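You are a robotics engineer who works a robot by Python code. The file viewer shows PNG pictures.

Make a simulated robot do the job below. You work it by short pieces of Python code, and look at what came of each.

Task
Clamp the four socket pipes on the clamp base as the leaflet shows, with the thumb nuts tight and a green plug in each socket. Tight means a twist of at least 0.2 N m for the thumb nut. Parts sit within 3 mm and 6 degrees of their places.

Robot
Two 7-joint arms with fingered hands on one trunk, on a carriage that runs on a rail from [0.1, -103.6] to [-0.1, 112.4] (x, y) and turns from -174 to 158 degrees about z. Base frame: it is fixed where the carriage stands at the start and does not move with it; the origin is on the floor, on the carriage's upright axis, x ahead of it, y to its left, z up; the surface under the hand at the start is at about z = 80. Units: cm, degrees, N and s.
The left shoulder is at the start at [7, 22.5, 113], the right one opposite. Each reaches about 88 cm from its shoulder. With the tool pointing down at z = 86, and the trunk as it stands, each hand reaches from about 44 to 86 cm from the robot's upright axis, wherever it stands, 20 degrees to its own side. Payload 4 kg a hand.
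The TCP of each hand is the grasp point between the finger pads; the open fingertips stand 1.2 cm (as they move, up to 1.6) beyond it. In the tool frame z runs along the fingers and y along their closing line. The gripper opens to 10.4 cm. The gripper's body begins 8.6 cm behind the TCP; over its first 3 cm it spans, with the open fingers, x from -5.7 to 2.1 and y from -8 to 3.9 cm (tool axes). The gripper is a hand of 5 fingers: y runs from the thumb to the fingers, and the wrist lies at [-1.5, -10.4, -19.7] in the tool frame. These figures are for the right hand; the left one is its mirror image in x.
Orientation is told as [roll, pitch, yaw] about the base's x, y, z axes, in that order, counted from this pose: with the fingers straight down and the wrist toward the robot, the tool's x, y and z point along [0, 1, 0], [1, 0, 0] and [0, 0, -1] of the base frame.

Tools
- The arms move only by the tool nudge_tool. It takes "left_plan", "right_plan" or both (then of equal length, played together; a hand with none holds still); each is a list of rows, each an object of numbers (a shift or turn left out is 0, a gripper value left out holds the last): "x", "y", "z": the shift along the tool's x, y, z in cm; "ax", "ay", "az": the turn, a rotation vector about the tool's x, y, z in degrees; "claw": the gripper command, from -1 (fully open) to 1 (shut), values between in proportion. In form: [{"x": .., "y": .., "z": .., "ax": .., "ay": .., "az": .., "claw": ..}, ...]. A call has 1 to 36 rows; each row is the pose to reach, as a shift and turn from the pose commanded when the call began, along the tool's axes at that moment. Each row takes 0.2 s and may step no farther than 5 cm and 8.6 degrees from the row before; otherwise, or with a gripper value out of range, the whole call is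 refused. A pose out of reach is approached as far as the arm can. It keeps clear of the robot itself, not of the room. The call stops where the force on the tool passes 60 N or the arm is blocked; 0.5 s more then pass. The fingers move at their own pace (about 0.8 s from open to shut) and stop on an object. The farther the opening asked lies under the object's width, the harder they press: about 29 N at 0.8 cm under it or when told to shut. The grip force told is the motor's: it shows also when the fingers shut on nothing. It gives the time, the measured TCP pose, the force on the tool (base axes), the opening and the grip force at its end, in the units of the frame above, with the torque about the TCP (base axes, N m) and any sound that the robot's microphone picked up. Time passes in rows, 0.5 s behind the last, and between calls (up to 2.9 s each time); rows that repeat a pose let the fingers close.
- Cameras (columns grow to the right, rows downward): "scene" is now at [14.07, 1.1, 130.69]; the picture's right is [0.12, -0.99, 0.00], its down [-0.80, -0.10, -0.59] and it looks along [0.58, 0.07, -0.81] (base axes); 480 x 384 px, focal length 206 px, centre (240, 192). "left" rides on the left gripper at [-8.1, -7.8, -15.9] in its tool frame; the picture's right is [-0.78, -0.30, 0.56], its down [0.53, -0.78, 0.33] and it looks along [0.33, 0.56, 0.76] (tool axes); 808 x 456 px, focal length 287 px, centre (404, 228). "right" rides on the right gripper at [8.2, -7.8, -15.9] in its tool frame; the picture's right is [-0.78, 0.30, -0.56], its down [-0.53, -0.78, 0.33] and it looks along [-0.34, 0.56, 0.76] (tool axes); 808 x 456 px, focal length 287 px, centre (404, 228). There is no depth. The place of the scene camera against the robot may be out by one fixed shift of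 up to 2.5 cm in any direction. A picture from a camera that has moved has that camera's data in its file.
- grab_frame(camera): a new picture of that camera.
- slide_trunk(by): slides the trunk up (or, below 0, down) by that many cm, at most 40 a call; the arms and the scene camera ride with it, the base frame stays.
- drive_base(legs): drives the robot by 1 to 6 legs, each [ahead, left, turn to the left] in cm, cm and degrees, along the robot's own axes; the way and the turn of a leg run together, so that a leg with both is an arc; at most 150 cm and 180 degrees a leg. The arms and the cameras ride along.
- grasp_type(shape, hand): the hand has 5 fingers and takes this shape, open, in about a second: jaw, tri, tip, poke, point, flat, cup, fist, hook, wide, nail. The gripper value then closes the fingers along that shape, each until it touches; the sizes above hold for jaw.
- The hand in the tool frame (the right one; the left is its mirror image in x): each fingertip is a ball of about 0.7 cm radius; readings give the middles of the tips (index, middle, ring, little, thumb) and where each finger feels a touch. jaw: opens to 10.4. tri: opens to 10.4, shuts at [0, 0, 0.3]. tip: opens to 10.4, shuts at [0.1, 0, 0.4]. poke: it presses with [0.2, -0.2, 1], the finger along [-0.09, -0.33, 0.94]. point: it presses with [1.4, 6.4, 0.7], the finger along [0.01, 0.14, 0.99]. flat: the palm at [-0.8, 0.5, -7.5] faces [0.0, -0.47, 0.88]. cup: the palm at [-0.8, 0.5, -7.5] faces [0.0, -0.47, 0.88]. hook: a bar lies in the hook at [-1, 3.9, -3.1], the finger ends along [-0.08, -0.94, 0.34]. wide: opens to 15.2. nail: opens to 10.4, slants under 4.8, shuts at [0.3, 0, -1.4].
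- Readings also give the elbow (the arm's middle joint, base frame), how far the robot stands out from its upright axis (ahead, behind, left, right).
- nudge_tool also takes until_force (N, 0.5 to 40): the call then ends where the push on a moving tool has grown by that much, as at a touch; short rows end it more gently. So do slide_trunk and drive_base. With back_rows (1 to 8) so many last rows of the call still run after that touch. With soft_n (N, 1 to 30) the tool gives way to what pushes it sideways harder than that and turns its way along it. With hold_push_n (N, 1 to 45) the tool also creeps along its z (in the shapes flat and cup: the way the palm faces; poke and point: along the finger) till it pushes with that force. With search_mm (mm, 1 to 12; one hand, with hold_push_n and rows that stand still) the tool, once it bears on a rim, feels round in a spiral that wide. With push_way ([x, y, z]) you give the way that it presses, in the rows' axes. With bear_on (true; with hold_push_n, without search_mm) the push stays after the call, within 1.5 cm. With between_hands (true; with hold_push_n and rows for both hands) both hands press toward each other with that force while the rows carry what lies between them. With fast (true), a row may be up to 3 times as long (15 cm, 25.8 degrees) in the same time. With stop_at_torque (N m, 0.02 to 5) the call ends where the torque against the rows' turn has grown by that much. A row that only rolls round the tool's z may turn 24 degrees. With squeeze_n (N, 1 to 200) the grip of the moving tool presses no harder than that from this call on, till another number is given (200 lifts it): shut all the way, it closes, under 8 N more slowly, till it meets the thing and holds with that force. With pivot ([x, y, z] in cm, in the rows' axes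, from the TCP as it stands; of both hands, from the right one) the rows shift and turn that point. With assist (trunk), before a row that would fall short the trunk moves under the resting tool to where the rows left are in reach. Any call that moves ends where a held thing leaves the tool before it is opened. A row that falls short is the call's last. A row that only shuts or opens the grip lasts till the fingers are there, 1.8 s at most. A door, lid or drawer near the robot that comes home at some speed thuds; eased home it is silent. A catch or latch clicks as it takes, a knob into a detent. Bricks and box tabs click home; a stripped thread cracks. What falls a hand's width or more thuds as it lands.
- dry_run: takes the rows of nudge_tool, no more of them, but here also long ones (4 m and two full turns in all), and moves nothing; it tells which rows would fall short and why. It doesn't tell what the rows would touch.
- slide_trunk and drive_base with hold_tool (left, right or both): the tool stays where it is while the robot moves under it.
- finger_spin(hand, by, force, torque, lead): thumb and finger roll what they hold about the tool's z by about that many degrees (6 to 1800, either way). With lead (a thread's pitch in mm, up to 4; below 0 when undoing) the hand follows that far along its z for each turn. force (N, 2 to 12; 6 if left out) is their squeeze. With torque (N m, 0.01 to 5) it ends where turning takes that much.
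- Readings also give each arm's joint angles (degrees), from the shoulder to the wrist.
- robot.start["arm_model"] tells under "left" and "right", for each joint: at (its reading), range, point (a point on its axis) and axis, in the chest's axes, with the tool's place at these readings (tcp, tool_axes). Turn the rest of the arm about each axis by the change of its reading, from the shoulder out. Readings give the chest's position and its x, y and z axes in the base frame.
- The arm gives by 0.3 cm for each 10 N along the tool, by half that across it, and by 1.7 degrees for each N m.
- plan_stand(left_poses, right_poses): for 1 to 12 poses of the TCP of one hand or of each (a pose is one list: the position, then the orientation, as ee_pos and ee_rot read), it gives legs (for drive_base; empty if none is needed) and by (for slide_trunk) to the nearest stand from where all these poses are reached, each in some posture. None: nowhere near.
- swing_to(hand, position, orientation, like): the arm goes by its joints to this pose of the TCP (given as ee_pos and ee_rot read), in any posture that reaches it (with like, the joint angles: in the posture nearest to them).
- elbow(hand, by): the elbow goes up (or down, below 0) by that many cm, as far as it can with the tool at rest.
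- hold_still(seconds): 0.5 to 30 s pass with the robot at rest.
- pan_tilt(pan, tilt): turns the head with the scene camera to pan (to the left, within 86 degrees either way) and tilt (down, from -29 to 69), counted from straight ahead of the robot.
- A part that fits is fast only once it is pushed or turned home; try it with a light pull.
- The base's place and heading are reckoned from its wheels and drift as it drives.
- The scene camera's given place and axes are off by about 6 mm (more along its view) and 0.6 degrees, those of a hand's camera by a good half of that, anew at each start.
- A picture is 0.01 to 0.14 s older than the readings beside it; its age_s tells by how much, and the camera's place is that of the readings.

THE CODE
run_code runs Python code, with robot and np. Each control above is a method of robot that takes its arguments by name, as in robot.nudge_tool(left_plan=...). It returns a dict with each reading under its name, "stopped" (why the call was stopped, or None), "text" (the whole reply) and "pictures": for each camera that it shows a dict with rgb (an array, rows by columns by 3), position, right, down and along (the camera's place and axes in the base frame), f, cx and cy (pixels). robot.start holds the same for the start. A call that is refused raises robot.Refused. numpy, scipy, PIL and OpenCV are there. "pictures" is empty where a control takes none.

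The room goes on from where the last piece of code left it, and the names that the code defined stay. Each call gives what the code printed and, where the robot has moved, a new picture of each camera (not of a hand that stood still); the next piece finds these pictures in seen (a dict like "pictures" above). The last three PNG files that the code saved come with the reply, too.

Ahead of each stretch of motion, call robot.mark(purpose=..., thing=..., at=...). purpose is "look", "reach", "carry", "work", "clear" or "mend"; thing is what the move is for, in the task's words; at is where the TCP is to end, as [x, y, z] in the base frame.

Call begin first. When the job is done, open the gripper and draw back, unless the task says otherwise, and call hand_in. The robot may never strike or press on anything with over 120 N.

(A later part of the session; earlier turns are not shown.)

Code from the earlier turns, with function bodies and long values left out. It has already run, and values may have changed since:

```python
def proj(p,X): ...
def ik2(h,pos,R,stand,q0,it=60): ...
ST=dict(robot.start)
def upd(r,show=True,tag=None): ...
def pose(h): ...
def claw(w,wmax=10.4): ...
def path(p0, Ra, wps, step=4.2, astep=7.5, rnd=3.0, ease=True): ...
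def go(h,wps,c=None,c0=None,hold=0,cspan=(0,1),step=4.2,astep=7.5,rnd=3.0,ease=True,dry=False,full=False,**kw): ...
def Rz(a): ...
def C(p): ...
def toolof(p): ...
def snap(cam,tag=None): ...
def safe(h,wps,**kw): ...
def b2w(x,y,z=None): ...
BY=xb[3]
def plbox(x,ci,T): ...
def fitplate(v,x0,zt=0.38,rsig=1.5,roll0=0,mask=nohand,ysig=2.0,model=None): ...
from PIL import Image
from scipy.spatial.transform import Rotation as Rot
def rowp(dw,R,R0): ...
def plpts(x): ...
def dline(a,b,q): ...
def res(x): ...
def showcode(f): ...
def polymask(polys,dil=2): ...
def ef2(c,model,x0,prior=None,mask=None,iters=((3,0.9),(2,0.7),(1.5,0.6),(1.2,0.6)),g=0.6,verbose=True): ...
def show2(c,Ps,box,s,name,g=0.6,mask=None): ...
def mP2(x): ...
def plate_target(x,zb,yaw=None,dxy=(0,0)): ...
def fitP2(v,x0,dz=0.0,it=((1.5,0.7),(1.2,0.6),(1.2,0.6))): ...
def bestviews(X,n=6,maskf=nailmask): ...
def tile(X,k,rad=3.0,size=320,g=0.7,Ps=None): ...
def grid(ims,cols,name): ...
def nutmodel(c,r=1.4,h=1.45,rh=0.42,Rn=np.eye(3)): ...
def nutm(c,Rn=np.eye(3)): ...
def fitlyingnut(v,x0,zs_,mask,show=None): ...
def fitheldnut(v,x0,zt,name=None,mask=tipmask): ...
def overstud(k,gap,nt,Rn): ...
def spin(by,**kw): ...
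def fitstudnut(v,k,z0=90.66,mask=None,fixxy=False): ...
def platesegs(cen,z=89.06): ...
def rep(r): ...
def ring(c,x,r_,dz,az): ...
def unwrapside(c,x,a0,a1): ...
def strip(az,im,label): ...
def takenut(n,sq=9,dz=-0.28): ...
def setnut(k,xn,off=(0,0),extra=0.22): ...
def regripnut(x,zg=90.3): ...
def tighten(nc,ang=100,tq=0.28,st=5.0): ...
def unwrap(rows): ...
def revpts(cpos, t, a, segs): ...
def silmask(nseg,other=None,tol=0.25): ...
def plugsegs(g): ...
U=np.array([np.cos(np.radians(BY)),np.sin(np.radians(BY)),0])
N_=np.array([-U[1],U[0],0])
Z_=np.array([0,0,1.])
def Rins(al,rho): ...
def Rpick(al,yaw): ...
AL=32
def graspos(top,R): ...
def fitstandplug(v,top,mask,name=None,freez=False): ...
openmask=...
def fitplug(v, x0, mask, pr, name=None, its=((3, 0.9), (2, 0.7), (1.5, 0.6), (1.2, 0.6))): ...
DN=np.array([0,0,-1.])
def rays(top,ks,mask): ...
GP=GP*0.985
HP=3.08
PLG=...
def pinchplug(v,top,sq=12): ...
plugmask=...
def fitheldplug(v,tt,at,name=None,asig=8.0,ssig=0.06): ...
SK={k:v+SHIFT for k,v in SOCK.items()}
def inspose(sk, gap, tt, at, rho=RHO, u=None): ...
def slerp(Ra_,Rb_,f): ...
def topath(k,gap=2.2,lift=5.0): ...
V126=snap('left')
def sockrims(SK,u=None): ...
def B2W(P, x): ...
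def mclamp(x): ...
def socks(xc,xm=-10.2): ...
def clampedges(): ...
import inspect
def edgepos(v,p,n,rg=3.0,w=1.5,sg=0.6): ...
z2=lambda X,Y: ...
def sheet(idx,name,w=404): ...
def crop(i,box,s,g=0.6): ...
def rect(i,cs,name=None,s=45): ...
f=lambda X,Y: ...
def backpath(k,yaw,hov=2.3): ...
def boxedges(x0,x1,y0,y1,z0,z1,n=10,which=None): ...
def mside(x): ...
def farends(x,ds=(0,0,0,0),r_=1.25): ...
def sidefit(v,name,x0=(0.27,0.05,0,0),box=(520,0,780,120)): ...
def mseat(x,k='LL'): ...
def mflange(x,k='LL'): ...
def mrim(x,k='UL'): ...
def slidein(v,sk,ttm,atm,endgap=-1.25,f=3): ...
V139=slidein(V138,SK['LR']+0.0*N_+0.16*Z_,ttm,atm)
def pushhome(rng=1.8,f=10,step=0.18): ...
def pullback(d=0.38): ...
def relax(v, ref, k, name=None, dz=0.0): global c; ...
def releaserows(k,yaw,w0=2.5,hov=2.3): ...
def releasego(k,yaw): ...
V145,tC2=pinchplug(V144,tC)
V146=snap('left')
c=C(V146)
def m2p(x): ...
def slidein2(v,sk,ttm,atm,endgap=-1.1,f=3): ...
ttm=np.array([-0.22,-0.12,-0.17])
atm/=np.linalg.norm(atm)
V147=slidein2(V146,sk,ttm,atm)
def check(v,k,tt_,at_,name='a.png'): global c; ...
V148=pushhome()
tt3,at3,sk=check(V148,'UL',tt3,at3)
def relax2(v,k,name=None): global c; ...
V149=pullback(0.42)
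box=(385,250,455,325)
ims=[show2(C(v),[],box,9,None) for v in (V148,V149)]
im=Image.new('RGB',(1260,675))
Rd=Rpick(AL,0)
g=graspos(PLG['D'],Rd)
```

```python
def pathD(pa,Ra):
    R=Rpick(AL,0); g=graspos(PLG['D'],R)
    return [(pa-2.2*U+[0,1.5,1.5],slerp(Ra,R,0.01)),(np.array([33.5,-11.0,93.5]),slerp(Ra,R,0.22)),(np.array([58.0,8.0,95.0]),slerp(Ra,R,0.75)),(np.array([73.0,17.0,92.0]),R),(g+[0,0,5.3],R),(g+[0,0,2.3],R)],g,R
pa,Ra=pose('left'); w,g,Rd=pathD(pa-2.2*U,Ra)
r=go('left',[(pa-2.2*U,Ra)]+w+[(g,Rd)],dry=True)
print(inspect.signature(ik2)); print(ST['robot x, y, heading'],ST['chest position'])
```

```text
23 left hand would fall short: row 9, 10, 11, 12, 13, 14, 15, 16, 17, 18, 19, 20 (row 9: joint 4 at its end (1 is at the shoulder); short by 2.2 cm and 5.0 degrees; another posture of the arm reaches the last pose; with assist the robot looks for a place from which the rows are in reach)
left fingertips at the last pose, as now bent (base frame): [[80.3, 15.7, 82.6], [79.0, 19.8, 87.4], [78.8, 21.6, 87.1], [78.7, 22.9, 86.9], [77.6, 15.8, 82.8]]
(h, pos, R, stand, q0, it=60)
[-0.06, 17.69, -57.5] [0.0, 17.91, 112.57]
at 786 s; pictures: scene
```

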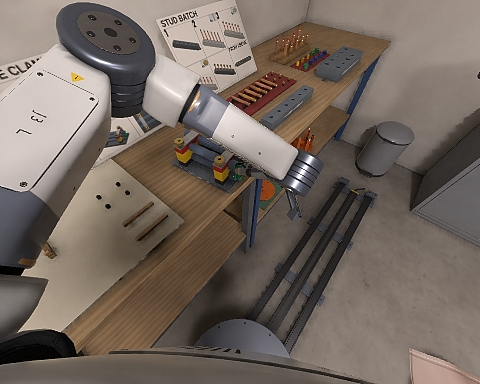

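```python
def pathD(pa,Ra,yaw=0):
    R=Rpick(AL,yaw); g=graspos(PLG['D'],R)
    return [(pa-2.2*U+[0,1.5,1.5],slerp(Ra,R,0.01)),(np.array([33.5,-12.0,93.5]),slerp(Ra,R,0.2)),(np.array([58.0,-1.0,94.5]),slerp(Ra,R,0.65)),(np.array([70.5,10.0,93.0]),slerp(Ra,R,0.9)),(g+[-1,0.3,6.3],R),(g+[0,0,2.3],R)],g,R
for yaw in (0,-15):
    w,g,Rd=pathD(pa-2.2*U,Ra,yaw)
    r=go('left',[(pa-2.2*U,Ra)]+w+[(g,Rd)],dry=True)
    # clearance of a rough hand envelope from the leaflet (left edge y=9.4, foot x=73.7, leaning 30 deg)
    pts=np.array([[x,y,z] for x in (-2.4,0,3,5.8) for y in (-6.8,0,6.5) for z in (-12.9,-9,-5)]+[[0,2.8,0.5],[0,-2.8,0.5],[-1,5,-2.5],[-8.1,-7.8,-15.9],[-10,-7.8,-15.9]])
    best=99
    for p,R in path(pa,Ra,[(pa-2.2*U,Ra)]+w+[(g,Rd)],step=1.0,astep=3,rnd=3.0):
        Q=p+pts@R.T; n_=np.array([-np.cos(np.radians(30)),0,np.sin(np.radians(30))]); d=(Q-[73.7,0,80])@n_
        dd=np.where(Q[:,1]>9.4,np.hypot(np.maximum(d,0),Q[:,1]-9.4),d); 
        if dd.min()<best: best=dd.min(); at_=(np.round(p,1),pts[dd.argmin()])
    print(yaw,best,at_)
```

```text
23 every row is in reach
left fingertips at the last pose, as now bent (base frame): [[80.3, 15.7, 82.6], [79.0, 19.8, 87.4], [78.8, 21.6, 87.1], [78.7, 22.9, 86.9], [77.6, 15.8, 82.8]]
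0 4.075540871398825 (array([74.2, 13. , 91.2]), array([0. , 2.8, 0.5]))
22 every row is in reach
left fingertips at the last pose, as now bent (base frame): [[80.2, 15.4, 82.6], [80.0, 19.7, 87.4], [80.3, 21.5, 87.1], [80.5, 22.8, 87.0], [77.6, 16.2, 82.8]]
-15 3.091354620306865 (array([74.9, 13.6, 90.8]), array([-2.4,  6.5, -5. ]))
at 786 s; pictures: scene
```

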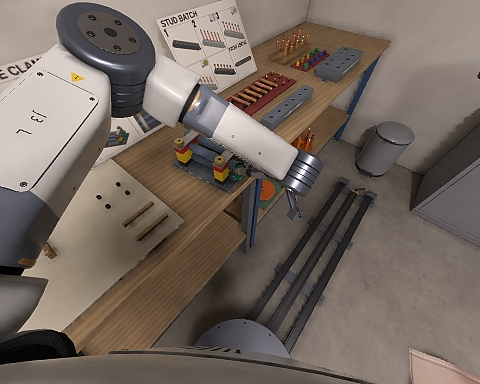

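```python
def release():
    pa,Ra=pose('left'); c1=claw(2.5)
    robot.mark(purpose='clear',thing='green plug',at=list(pa-2.2*U))
    r=robot.nudge_tool(left_plan=[dict(claw=c1),dict(claw=c1)]+[dict(rowp(-U*d,Ra,Ra),claw=c1) for d in (0.7,2.2)]); upd(r,False); rep(r)
    return snap('left')
V150=release()
pa,Ra=pose('left'); w,g,Rd=pathD(pa,Ra,0)
safe('left',w)
robot.mark(purpose='reach',thing='green plug',at=list(g))
r=go('left',w,c=claw(4.0),c0=claw(2.5),cspan=(0.2,0.6))
V151=snap('left'); S151=snap('scene')
tD=fitstandplug(V151,PLG['D'],openmask,'a.png'); print(tD-PLG['D'])
show2(C(S151),[],(160,120,270,200),10,'b.png')
show2(C(V150),[],(350,190,500,350),6,'c.png')
```

```text
None pos [31.4, -23.89, 86.9] rot [60.5, 19.8, -83.7] F [-0.4, -0.1, 0.0] None T [0.0, 0.0, 0.04] tips [0.06, 2.02, 0.42] [0.01, -2.01, 0.24] touch None w 2.54 g 0.0 []
t 792.4 stopped None | pos [79.23, 15.94, 85.05] rot [-32.2, -0.2, -0.2] F [-0.2, 0.1, 0.4] T [0.0, -0.05, 0.03] w 3.72 g 0.1 q [122.7, 112.2, -129.2, 94.9, 65.2, -36.2, 62.9]
   > left joints allow a turn about the tool's z of: [10.0, -160.0]
ef2 [79.52 15.95 83.11] +- [0.03 0.01 0.01] n 25 med 0.28
[ 0.26500418  0.20288215 -0.00108394]
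at 792 s; pictures: scene, left, a.png, b.png, c.png
```

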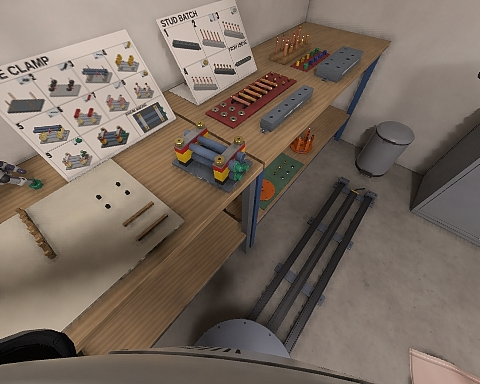

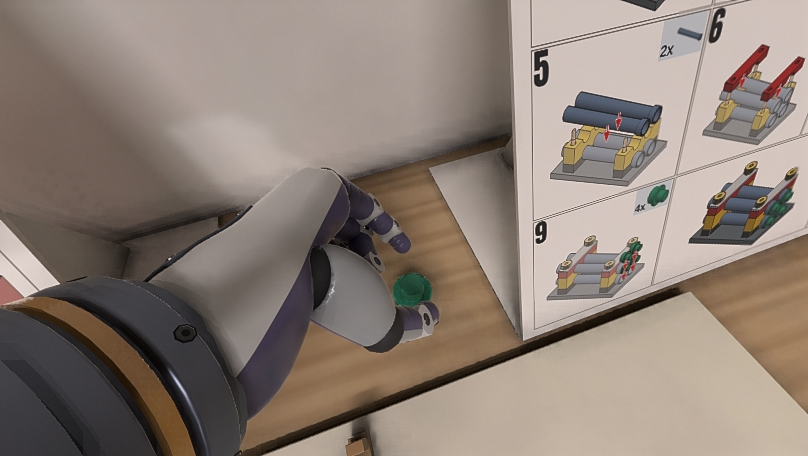

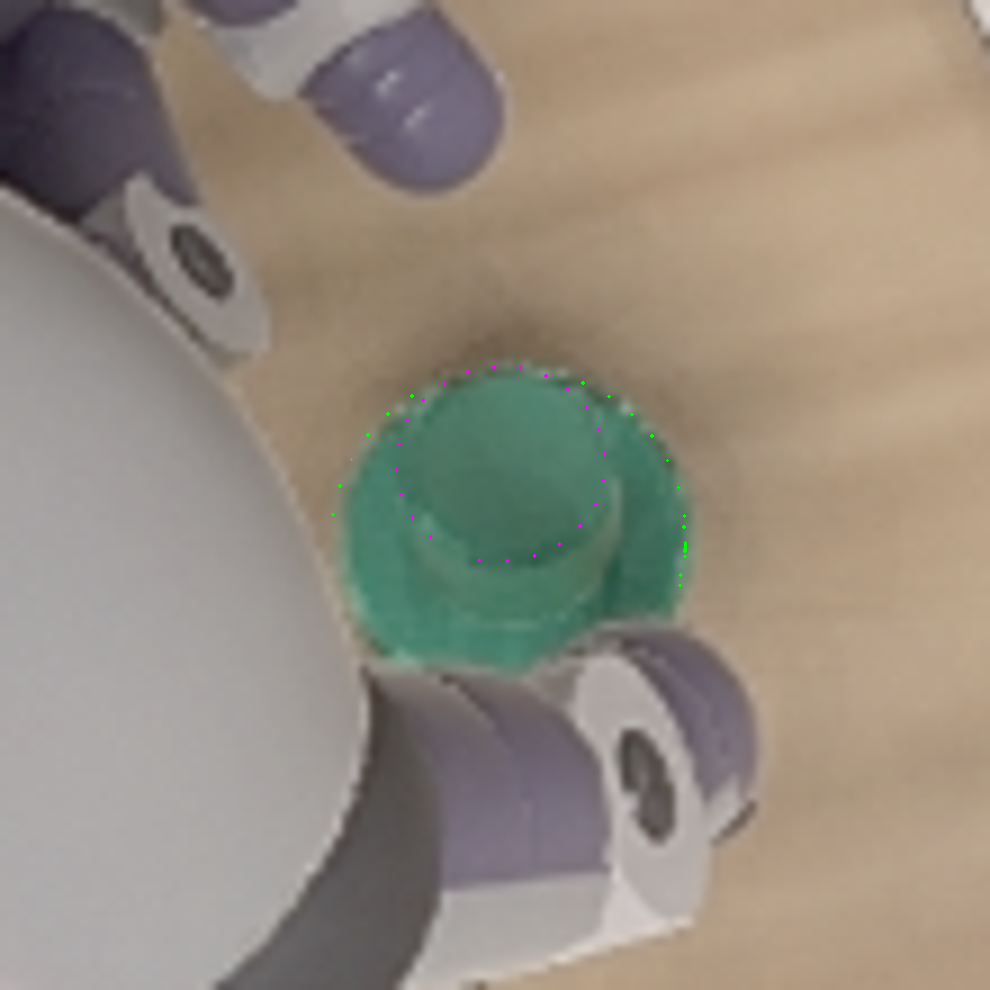

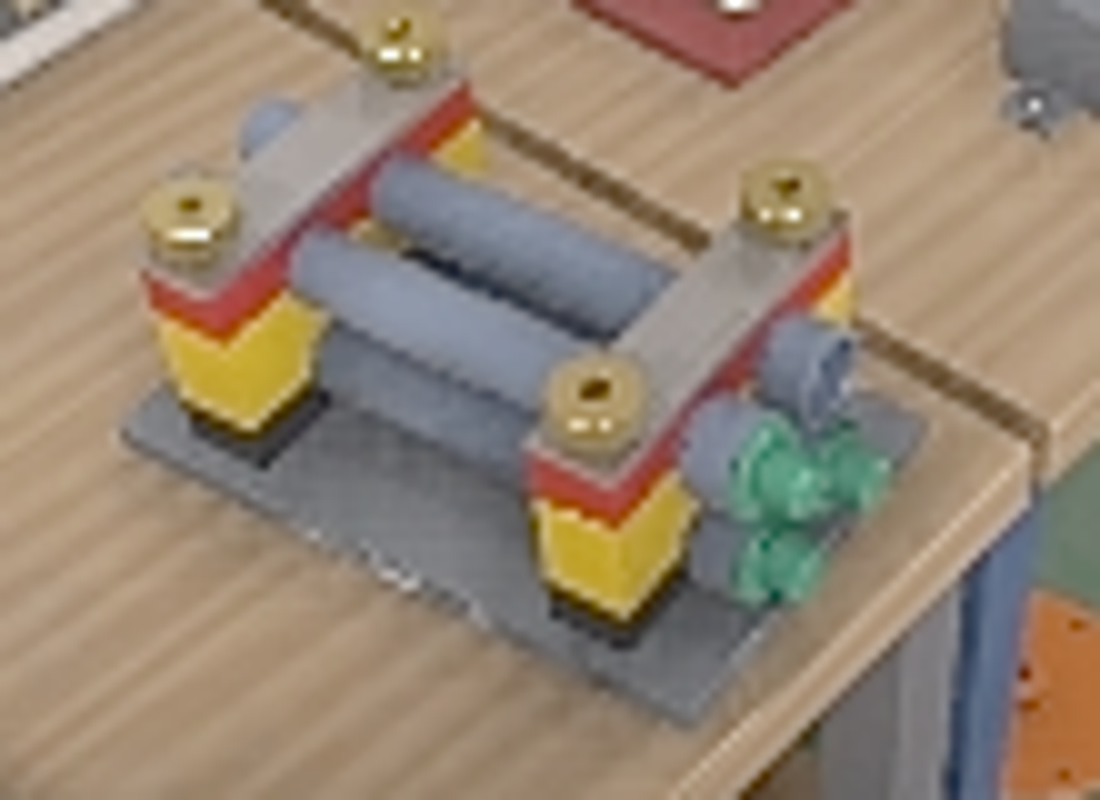

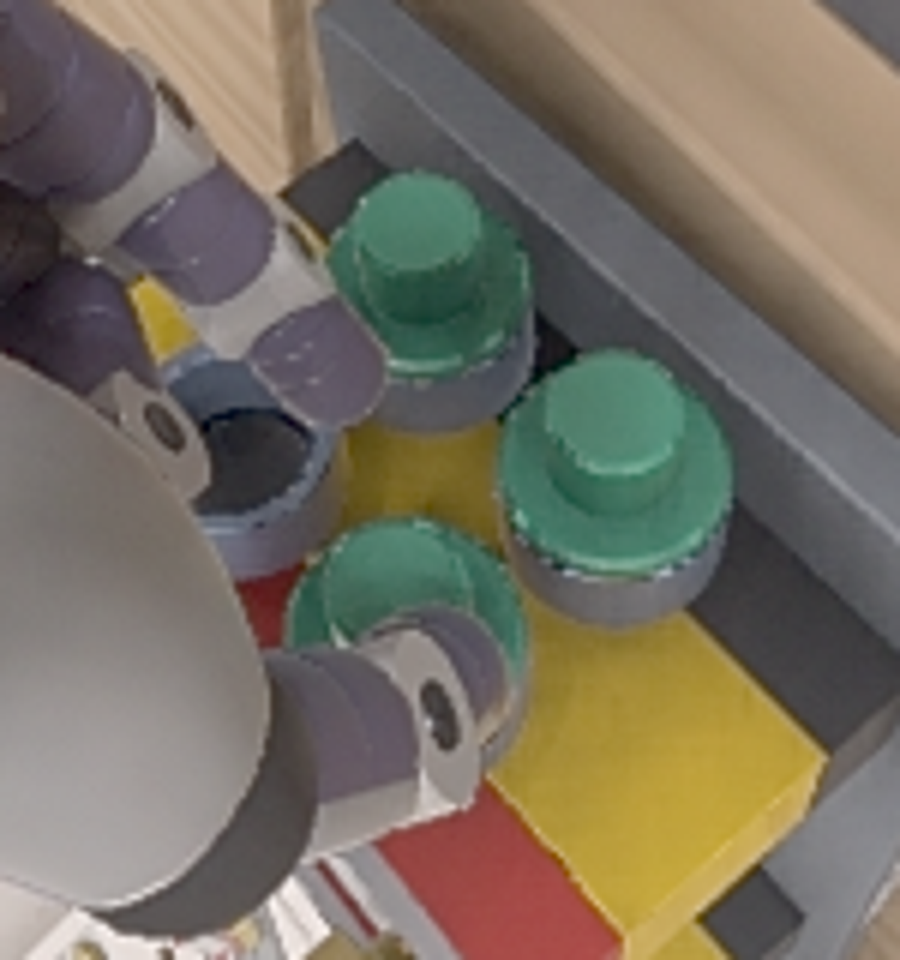

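```python
tD=tD+[0,-0.07,0]
g=graspos(tD,Rd)
r=go('left',[(g,Rd)],c=claw(3.3),c0=claw(4.0),step=1.0,hold=1)
V152=snap('left')
V153,tD2=pinchplug(V152,tD)
p_,R_=toolof(V153)
t,a=fitplug(V153,(tD2,DN),plugmask,lambda t,a:[(t[2]-83.11)/0.02,a[0]/0.05,a[1]/0.05],'a.png')
print(np.round(p_,2),np.round(t,2),np.round(a,3),'tool',np.round(R_.T@(t-p_),2),np.round(R_.T@a,3))
```

```text
t 793.9 stopped None | pos [79.51, 16.12, 82.87] rot [-31.7, 0.1, 0.0] F [0.3, 0.7, 0.2] T [-0.01, 0.0, 0.02] w 3.16 g 0.0 q [121.9, 110.4, -133.2, 92.4, 64.9, -31.7, 64.4]
   > left joints allow a turn about the tool's z of: [10.0, -150.0]
ef2 [79.32 15.87 83.11 -0.02  0.  ] +- [0.01 0.01 0.01 0.09 0.09] n 58 med 0.31
corr [ 0.01 -0.08 -0.01]
None pos [79.37, 16.12, 82.98] rot [-31.7, 0.1, 0.0] F [-0.9, 0.5, 1.1] [-0.15, 0.11, 0.0] T [-0.03, -0.03, 0.02] tips [-0.29, 1.01, 0.34] [-0.04, -1.64, 0.3] touch [[-0.25, 0.73, 0.41], None, None, None, [0.15, -1.02, 0.18]] w 1.18 g 11.9 []
ef2 [79.3  15.9  83.11  2.62 -2.16] +- [0.02 0.01 0.02 0.92 0.62] n 38 med 0.17
[79.36 16.04 83.  ] [79.3  15.9  83.11] [ 0.059  0.009 -0.998] tool [-0.17 -0.06 -0.02] [0.533 0.062 0.844]
at 796 s; pictures: scene, left, a.png
```

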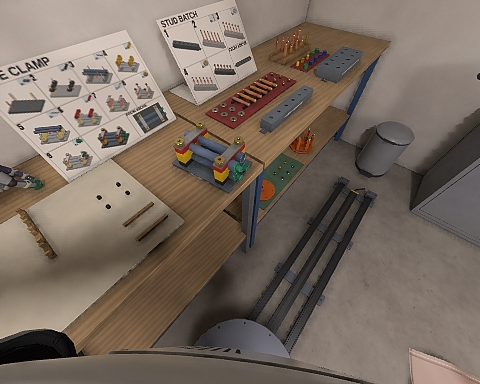

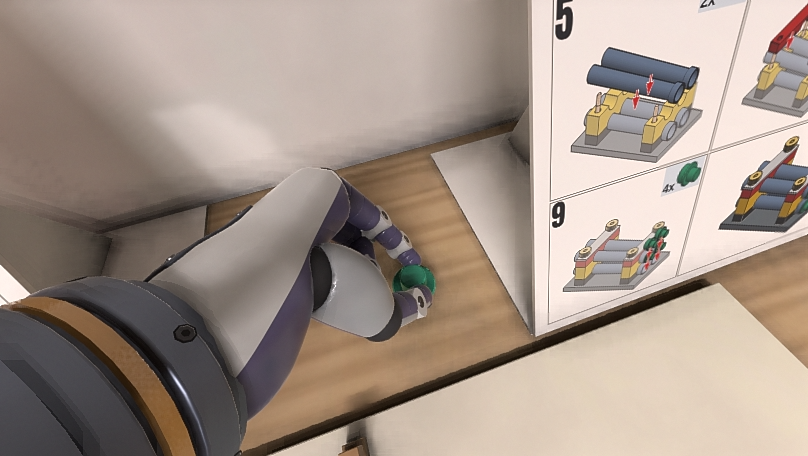

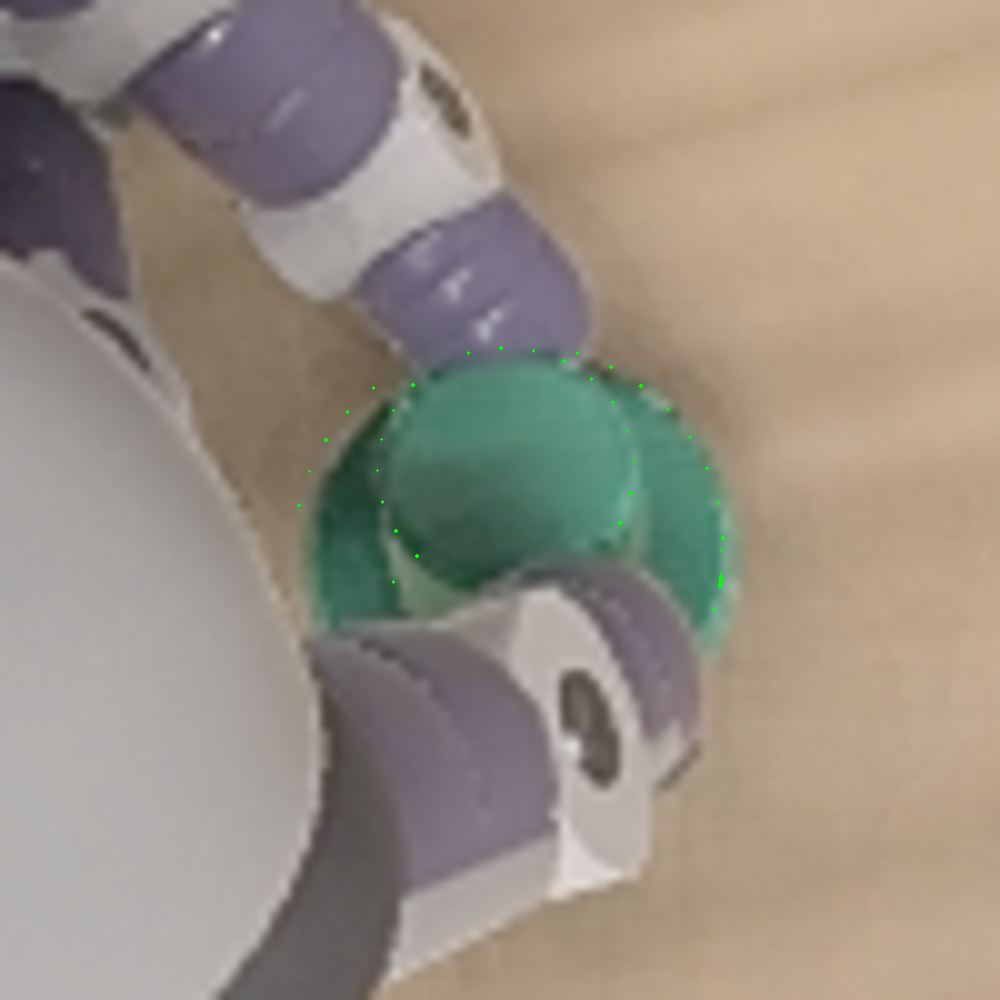

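```python
def greenview(v):
    a=v['rgb'].astype(float); gn=np.clip((a[...,1]-a[...,0])/(a.sum(-1)+20)*900+60,0,255); lum=a.mean(-1)
    w=dict(v); w['rgb']=np.stack([gn,gn,lum*0.6],-1).astype(np.uint8); return w
p_,R_=toolof(V153)
t,a,ttD,atD=fitheldplug(greenview(V153),np.array([-0.22,-0.08,-0.05]),np.array([0.5,0.0,0.866]),None)
c=C(V153); P_=revpts(c['position'],t,a,plugsegs(GP))[0]
show2(c,[P_[plugmask(proj(c,P_))]],(380,245,450,315),14,'a.png')
for v,t0 in ((V146,ttm),(V147,ttm),(V139,np.array([-0.42,-0.07,-0.03])),(V126,np.array([-0.29,0.23,0.0]))): fitheldplug(greenview(v),t0,np.array([0.5,0.0,0.866]),None)
```

```text
ef2 [79.23 15.94 83.2   1.03  1.2 ] +- [0.04 0.02 0.07 0.81 0.76] n 44 med 0.21
  top in tool [-0.19 -0.13 -0.12] axis [0.476 0.004 0.879] alpha 28.4 beta 0.2
ef2 [ 30.54 -23.76  87.06  -2.62  -1.8 ] +- [0.05 0.02 0.02 0.72 0.89] n 43 med 0.21
  top in tool [-0.24 -0.05 -0.17] axis [ 0.487 -0.054  0.872] alpha 29.2 beta -3.1
ef2 [ 32.7  -23.56  86.73  -3.44  -2.68] +- [0.08 0.03 0.03 0.65 0.87] n 46 med 0.22
  top in tool [-0.32 -0.04 -0.18] axis [ 0.485 -0.074  0.871] alpha 29.1 beta -4.3
ef2 [ 33.19 -27.52  83.27   0.9   -4.37] +- [0.11 0.03 0.04 0.75 0.87] n 43 med 0.28
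  top in tool [-0.5  -0.09 -0.22] axis [ 0.552 -0.046  0.832] alpha 33.6 beta -2.7
ef2 [ 29.78 -23.96  83.09  -2.19   2.12] +- [0.1  0.03 0.03 0.79 0.73] n 40 med 0.19
  top in tool [-0.34  0.08 -0.18] axis [0.453 0.002 0.891] alpha 27.0 beta 0.1
at 796 s; pictures: a.png
```

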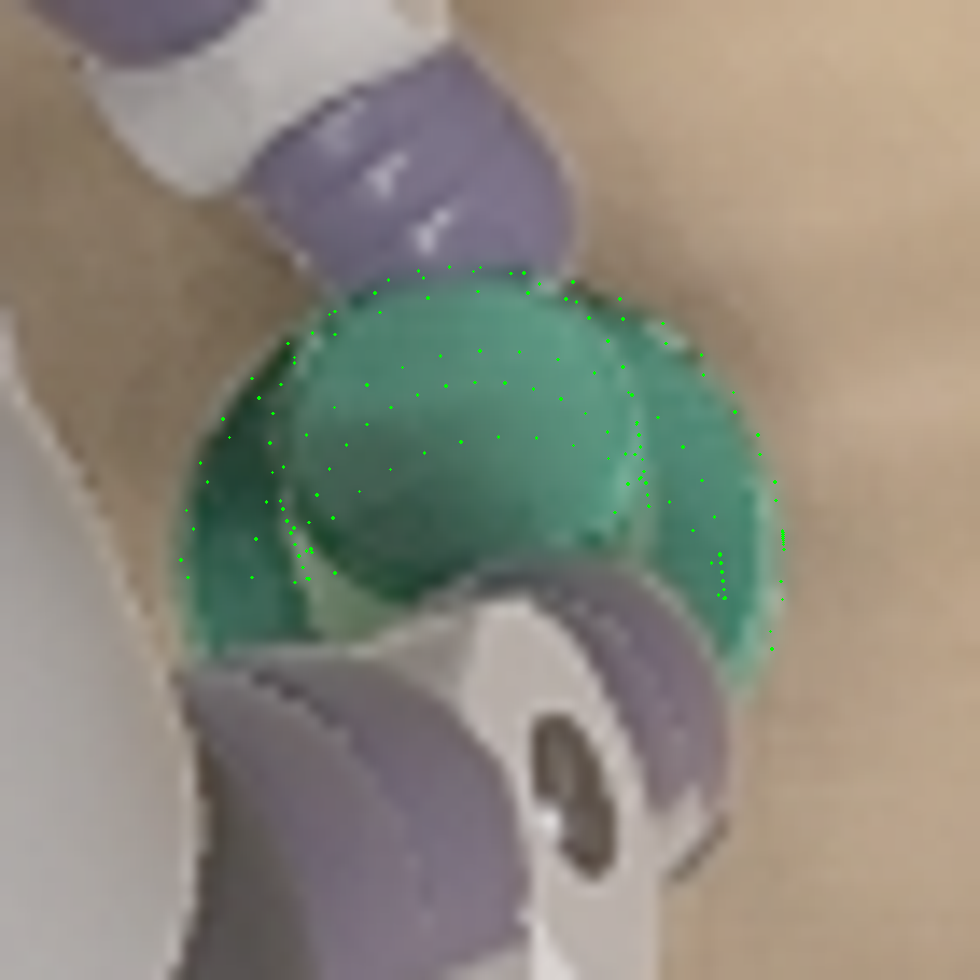

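```python
tt=np.array([-0.19,-0.12,-0.09]); at=np.array([0.49,0.0,0.872]); at/=np.linalg.norm(at)
pa,Ra=pose('left'); pe,Re=inspose(SK['UR'],1.6,tt,at)
w=[(pa+[0,0,4.0],Ra),(pa+[-5,0.3,10.0],Ra),(np.array([68.0,8.0,94.5]),slerp(Ra,Re,0.1)),(np.array([57.0,-2.0,95.5]),slerp(Ra,Re,0.35)),(np.array([33.0,-12.5,94.0]),slerp(Ra,Re,0.8)),(pe-1.8*U+[0,1.5,1.5],slerp(Ra,Re,0.99)),(pe,Re)]
safe('left',w)
best=99;bc=99
pts2=np.r_[pts,[tt+HP*at+[0,d,0] for d in (-1.5,1.5)],[tt+HP*at+np.array([0.87,0,-0.49])*d for d in (-1.5,1.5)]]
for p,R in path(pa,Ra,w,step=1.0,astep=3,rnd=3.0):
    Q=p+pts2@R.T; d=(Q-[73.7,0,80])@n_
    dd=np.where(Q[:,1]>9.4,np.hypot(np.maximum(d,0),Q[:,1]-9.4),d); best=min(best,dd.min())
    B_=(Q-np.r_[b2w(0,0,0)[:2],0]-[0.27,0.05,0])@Rz(BY); e=np.maximum(np.abs(B_-[0,0,85.4])-[8.5,6.3,5.4],0); bc=min(bc,np.linalg.norm(e,axis=1).min())
print('leaflet',best,'clamp',bc)
assert best>2.5 and bc>2.0
robot.mark(purpose='carry',thing='green plug',at=list(inspose(SK['UR'],-1.35,tt,at)[0]))
r=go('left',w,hold=1); rep(r)
V154=snap('left'); c=C(V154); p_,R_=toolof(V154)
t,a,tt2,at2=fitheldplug(V154,tt,at,None); t,a,tt4,at4=fitheldplug(greenview(V154),tt,at,None)
box=(370,220,540,380)
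show2(c,[],box,6,'a.png')
show2(c,[mrim([0,0],'UR')[0],np.r_[mflange([0,0],'LL')[0],mflange([0,0],'UL')[0]],mflange([0,0],'LR')[0],revpts(c['position'],p_+R_@tt,R_@at,plugsegs(GP))[0]],box,6,'b.png')
```

```text
leaflet 4.896166957844727 clamp 1.4735893863222365
Traceback (most recent call last):
  File "code226", line 12, in <module>
    assert best>2.5 and bc>2.0
           ^^^^^^^^^^^^^^^^^^^
AssertionError
at 796 s; pictures: scene
```

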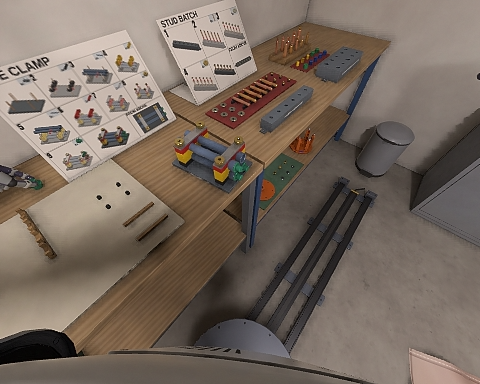

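```python
w[4]=(np.array([30.5,-13.0,94.0]),w[4][1]); w[5]=(pe-2.3*U+[0,1.2,1.8],w[5][1])
safe('left',w)
bc=99;bp=99
for p,R in path(pa,Ra,w,step=1.0,astep=3,rnd=3.0):
    Q=p+pts2@R.T
    B_=(Q-np.r_[b2w(0,0,0)[:2],0]-[0.27,0.05,0])@Rz(BY); e=np.maximum(np.abs(B_-[0,0,85.4])-[8.5,6.3,5.4],0); bc=min(bc,np.linalg.norm(e,axis=1).min())
    e=np.maximum(np.abs(B_-[-10.2,2,86.82])-[1.75,0.9,0.9],0); bp=min(bp,np.linalg.norm(e,axis=1).min())
print('clamp',bc,'UL knob',bp)
assert bc>2.0 and bp>1.2
robot.mark(purpose='carry',thing='green plug',at=list(inspose(SK['UR'],-1.35,tt,at)[0]))
r=go('left',w,hold=1); rep(r)
V154=snap('left'); c=C(V154); p_,R_=toolof(V154)
t,a,tt2,at2=fitheldplug(V154,tt,at,None); t,a,tt4,at4=fitheldplug(greenview(V154),tt,at,None)
box=(370,220,540,380)
show2(c,[],box,6,'a.png')
show2(c,[mrim([0,0],'UR')[0],np.r_[mflange([0,0],'LL')[0],mflange([0,0],'UL')[0]],mflange([0,0],'LR')[0],revpts(c['position'],p_+R_@tt,R_@at,plugsegs(GP))[0]],box,6,'b.png')
```

```text
clamp 3.1548978908162844 UL knob 1.3785539492005123
t 801.4 stopped None | pos [31.41, -28.12, 86.94] rot [60.9, 19.9, -81.2] F [0.1, 0.1, -0.2] T [0.0, 0.0, -0.01] w 1.04 g 11.8 q [88.9, -2.0, -108.9, 86.5, 44.9, -103.9, 35.6]
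   > left_touch: [[-0.17, 0.68, 0.42], -, -, -, [-0.08, -0.97, 0.28]]
   > left joints allow a turn about the tool's z of: [100.0, -50.0]
None pos [31.41, -28.12, 86.94] rot [60.9, 19.9, -81.2] F [0.1, 0.1, -0.2] None T [0.0, 0.0, -0.01] tips [-0.29, 1.01, 0.34] [-0.18, -1.44, 0.31] touch [[-0.17, 0.68, 0.42], None, None, None, [-0.08, -0.97, 0.28]] w 1.04 g 11.8 []
ef2 [ 31.41 -28.11  86.95   3.66   0.15] +- [0.05 0.03 0.02 0.76 1.02] n 34 med 0.15
  top in tool [-0.18 -0.06 -0.08] axis [0.529 0.044 0.847] alpha 32.0 beta 2.5
ef2 [ 31.39 -28.08  86.96  -1.91   0.24] +- [0.05 0.02 0.02 0.63 0.7 ] n 41 med 0.2
  top in tool [-0.18 -0.1  -0.09] axis [ 0.465 -0.019  0.885] alpha 27.7 beta -1.1
at 801 s; pictures: scene, left, a.png, b.png
```

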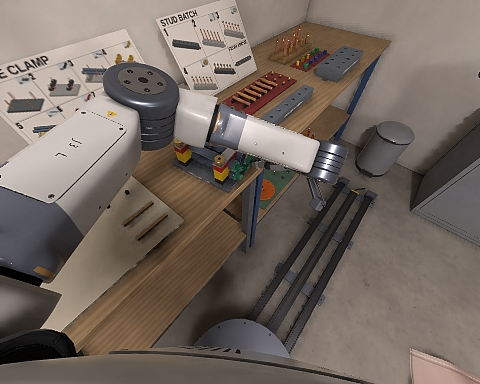

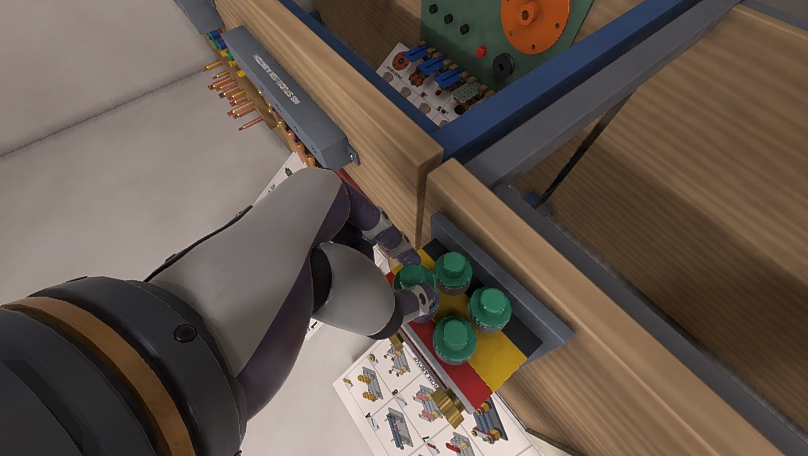

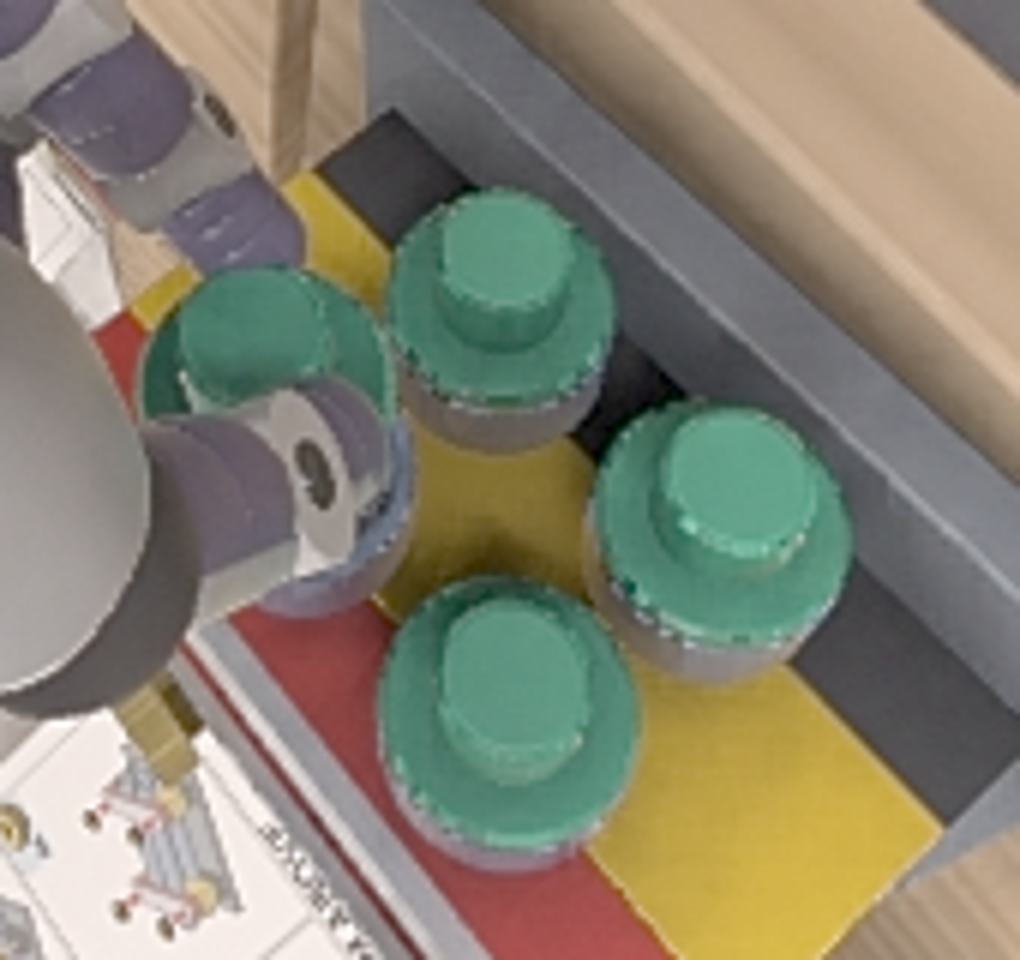

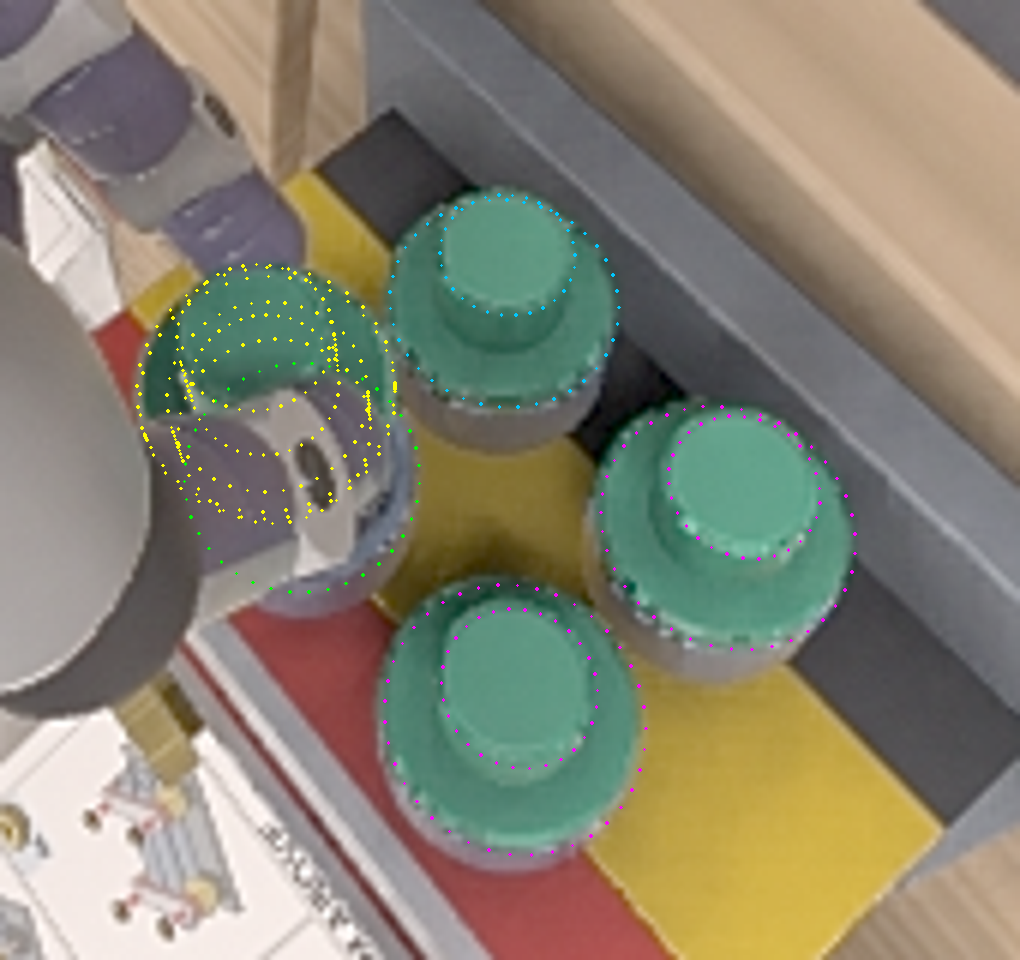

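```python
def m2p(x):
    L_=[mflange(x[:2],k) for k in ('LL','LR','UL')]
    return np.concatenate([l[0] for l in L_])+x[2]*U,np.concatenate([l[1] for l in L_])
c=C(V154); x=ef2(c,m2p,[-0.05,0.03,0],lambda x:[x[2]/0.05])
sk=SK['UR']+x[0]*N_+x[1]*Z_+x[2]*U
ttm=np.array([-0.18,-0.1,-0.09]); atm=np.array([0.495,0.005,0.869]); atm/=np.linalg.norm(atm)
p_,R_=toolof(V154); e=sk-(p_+R_@(ttm+HP*atm)); print(e@U,e@N_,e[2])
V155=slidein2(V154,sk,ttm,atm)
tt3,at3,sk=check(V155,'UR',ttm,atm)
show2(C(V155),[],(370,220,540,380),6,'b.png')
```

```text
ef2 [-0.08  0.03 -0.09] +- [0.01 0.01 0.03] n 174 med 0.4
1.1760687359331097 0.16815713260850304 -0.13845541037167663
gap 1.1760687359331097 rot 0.46710508239293225
None pos [33.74, -27.67, 86.76] rot [60.4, 19.5, -81.3] F [0.5, -0.2, -0.2] None T [0.02, 0.01, 0.02] tips [-0.29, 1.01, 0.34] [-0.18, -1.44, 0.31] touch [[-0.15, 0.7, 0.39], None, None, None, [-0.09, -0.89, 0.32]] w 1.04 g 12.0 []
now gap -1.0221183517033898 lat -0.00024169564336762068 0.2081756219008497
ef2 [ 0.02 -0.06 -0.19] +- [0.01 0.01 0.03] n 182 med 0.44
ef2 [ 33.59 -27.63  86.67   1.28   0.23] +- [0.07 0.02 0.03 0.79 1.07] n 35 med 0.27
  top in tool [-0.12 -0.06 -0.08] axis [0.507 0.023 0.862] alpha 30.5 beta 1.3
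top [1.92 0.14 0.09]
flange [0.32 0.18 0.08]
tip [-1.16  0.21  0.06]
[-1.40794377  0.4144525 ]
at 803 s; pictures: scene, left, a.png, b.png
```

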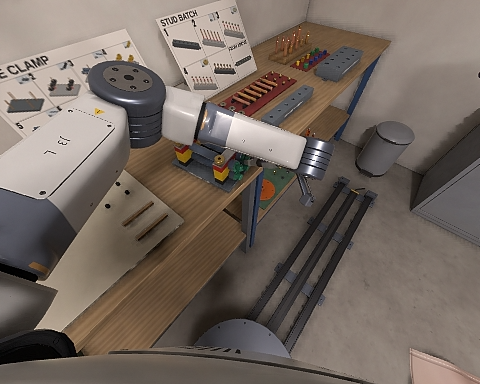

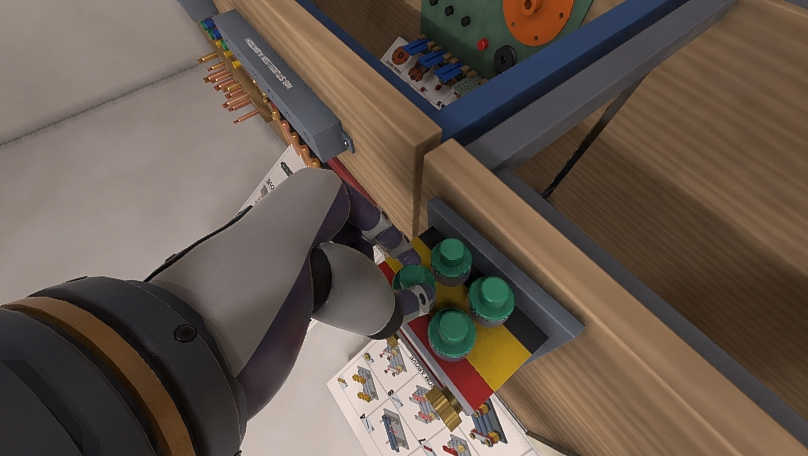

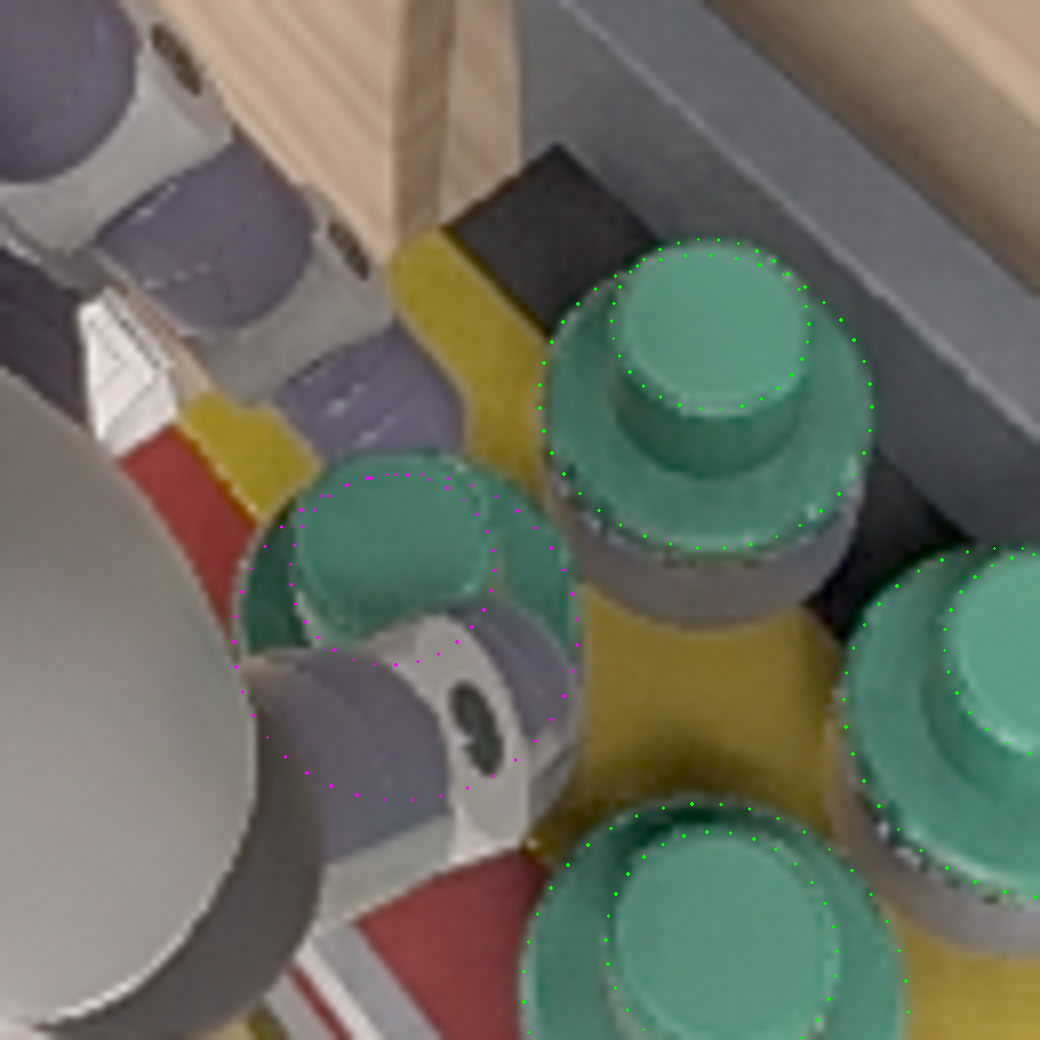

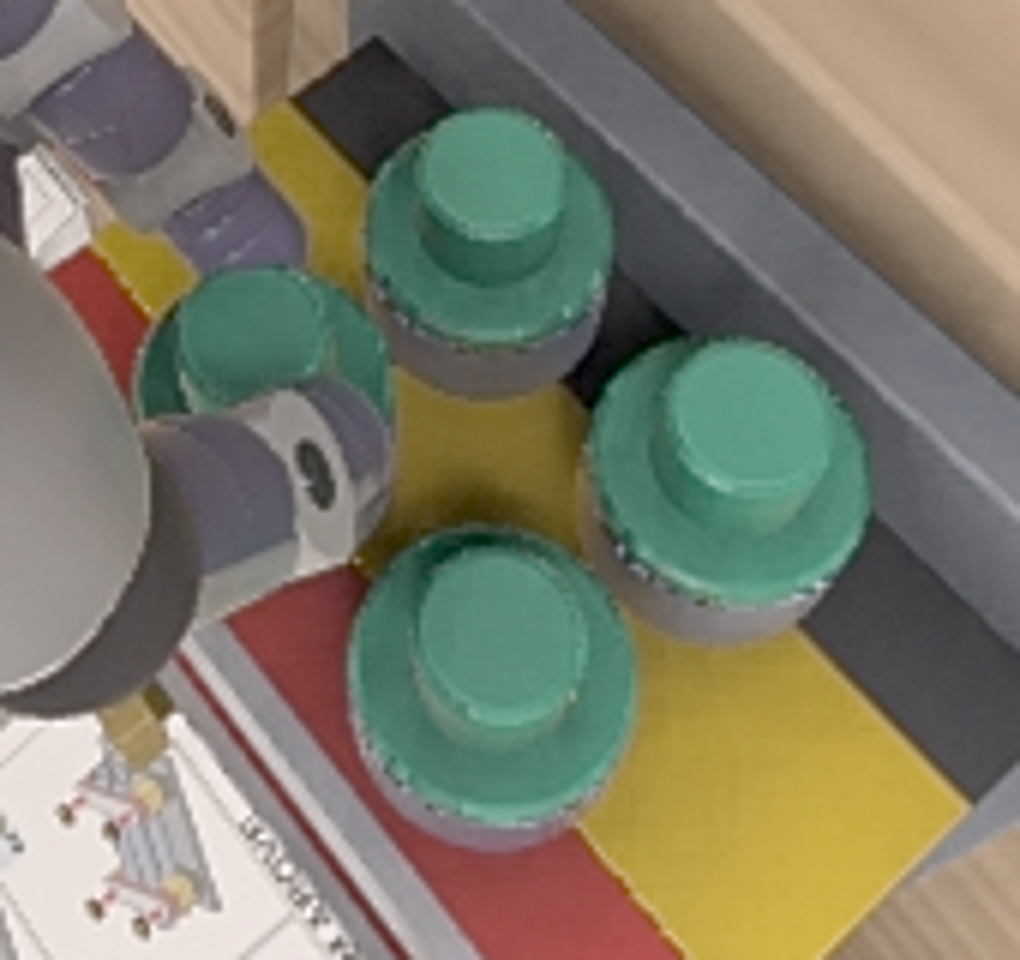

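```python
V156=pushhome(1.8)
print(relax2(V156,'UR','a.png'))
show2(C(V156),[],(370,220,540,380),6,'b.png')
```

```text
stopped in row 9 (left hand): the force on the tool changed by as much as was asked; the commanded pose now lies on the row's line, as far along as the tool got pos [34.26, -27.58, 86.66] rot [60.1, 19.5, -81.5] F [-1.8, -0.8, 2.2] None T [-0.01, 0.03, -0.06] tips [-0.25, 0.98, 0.42] [-0.23, -1.54, 0.29] touch [[-0.23, 0.71, 0.43], None, None, None, [-0.09, -1.03, 0.17]] w 1.1 g 12.1 ['heard: snap']
adv 0.5880696212297859 0.11519182312493499 0.0686305341813096
ef2 [0.25 0.03] +- [0.03 0.01] n 37 med 0.33
(array([ 0.08581787, -0.01358399, -0.16525478]), array([0.25386311, 0.03236888]))
at 806 s; pictures: scene, left, a.png, b.png
```

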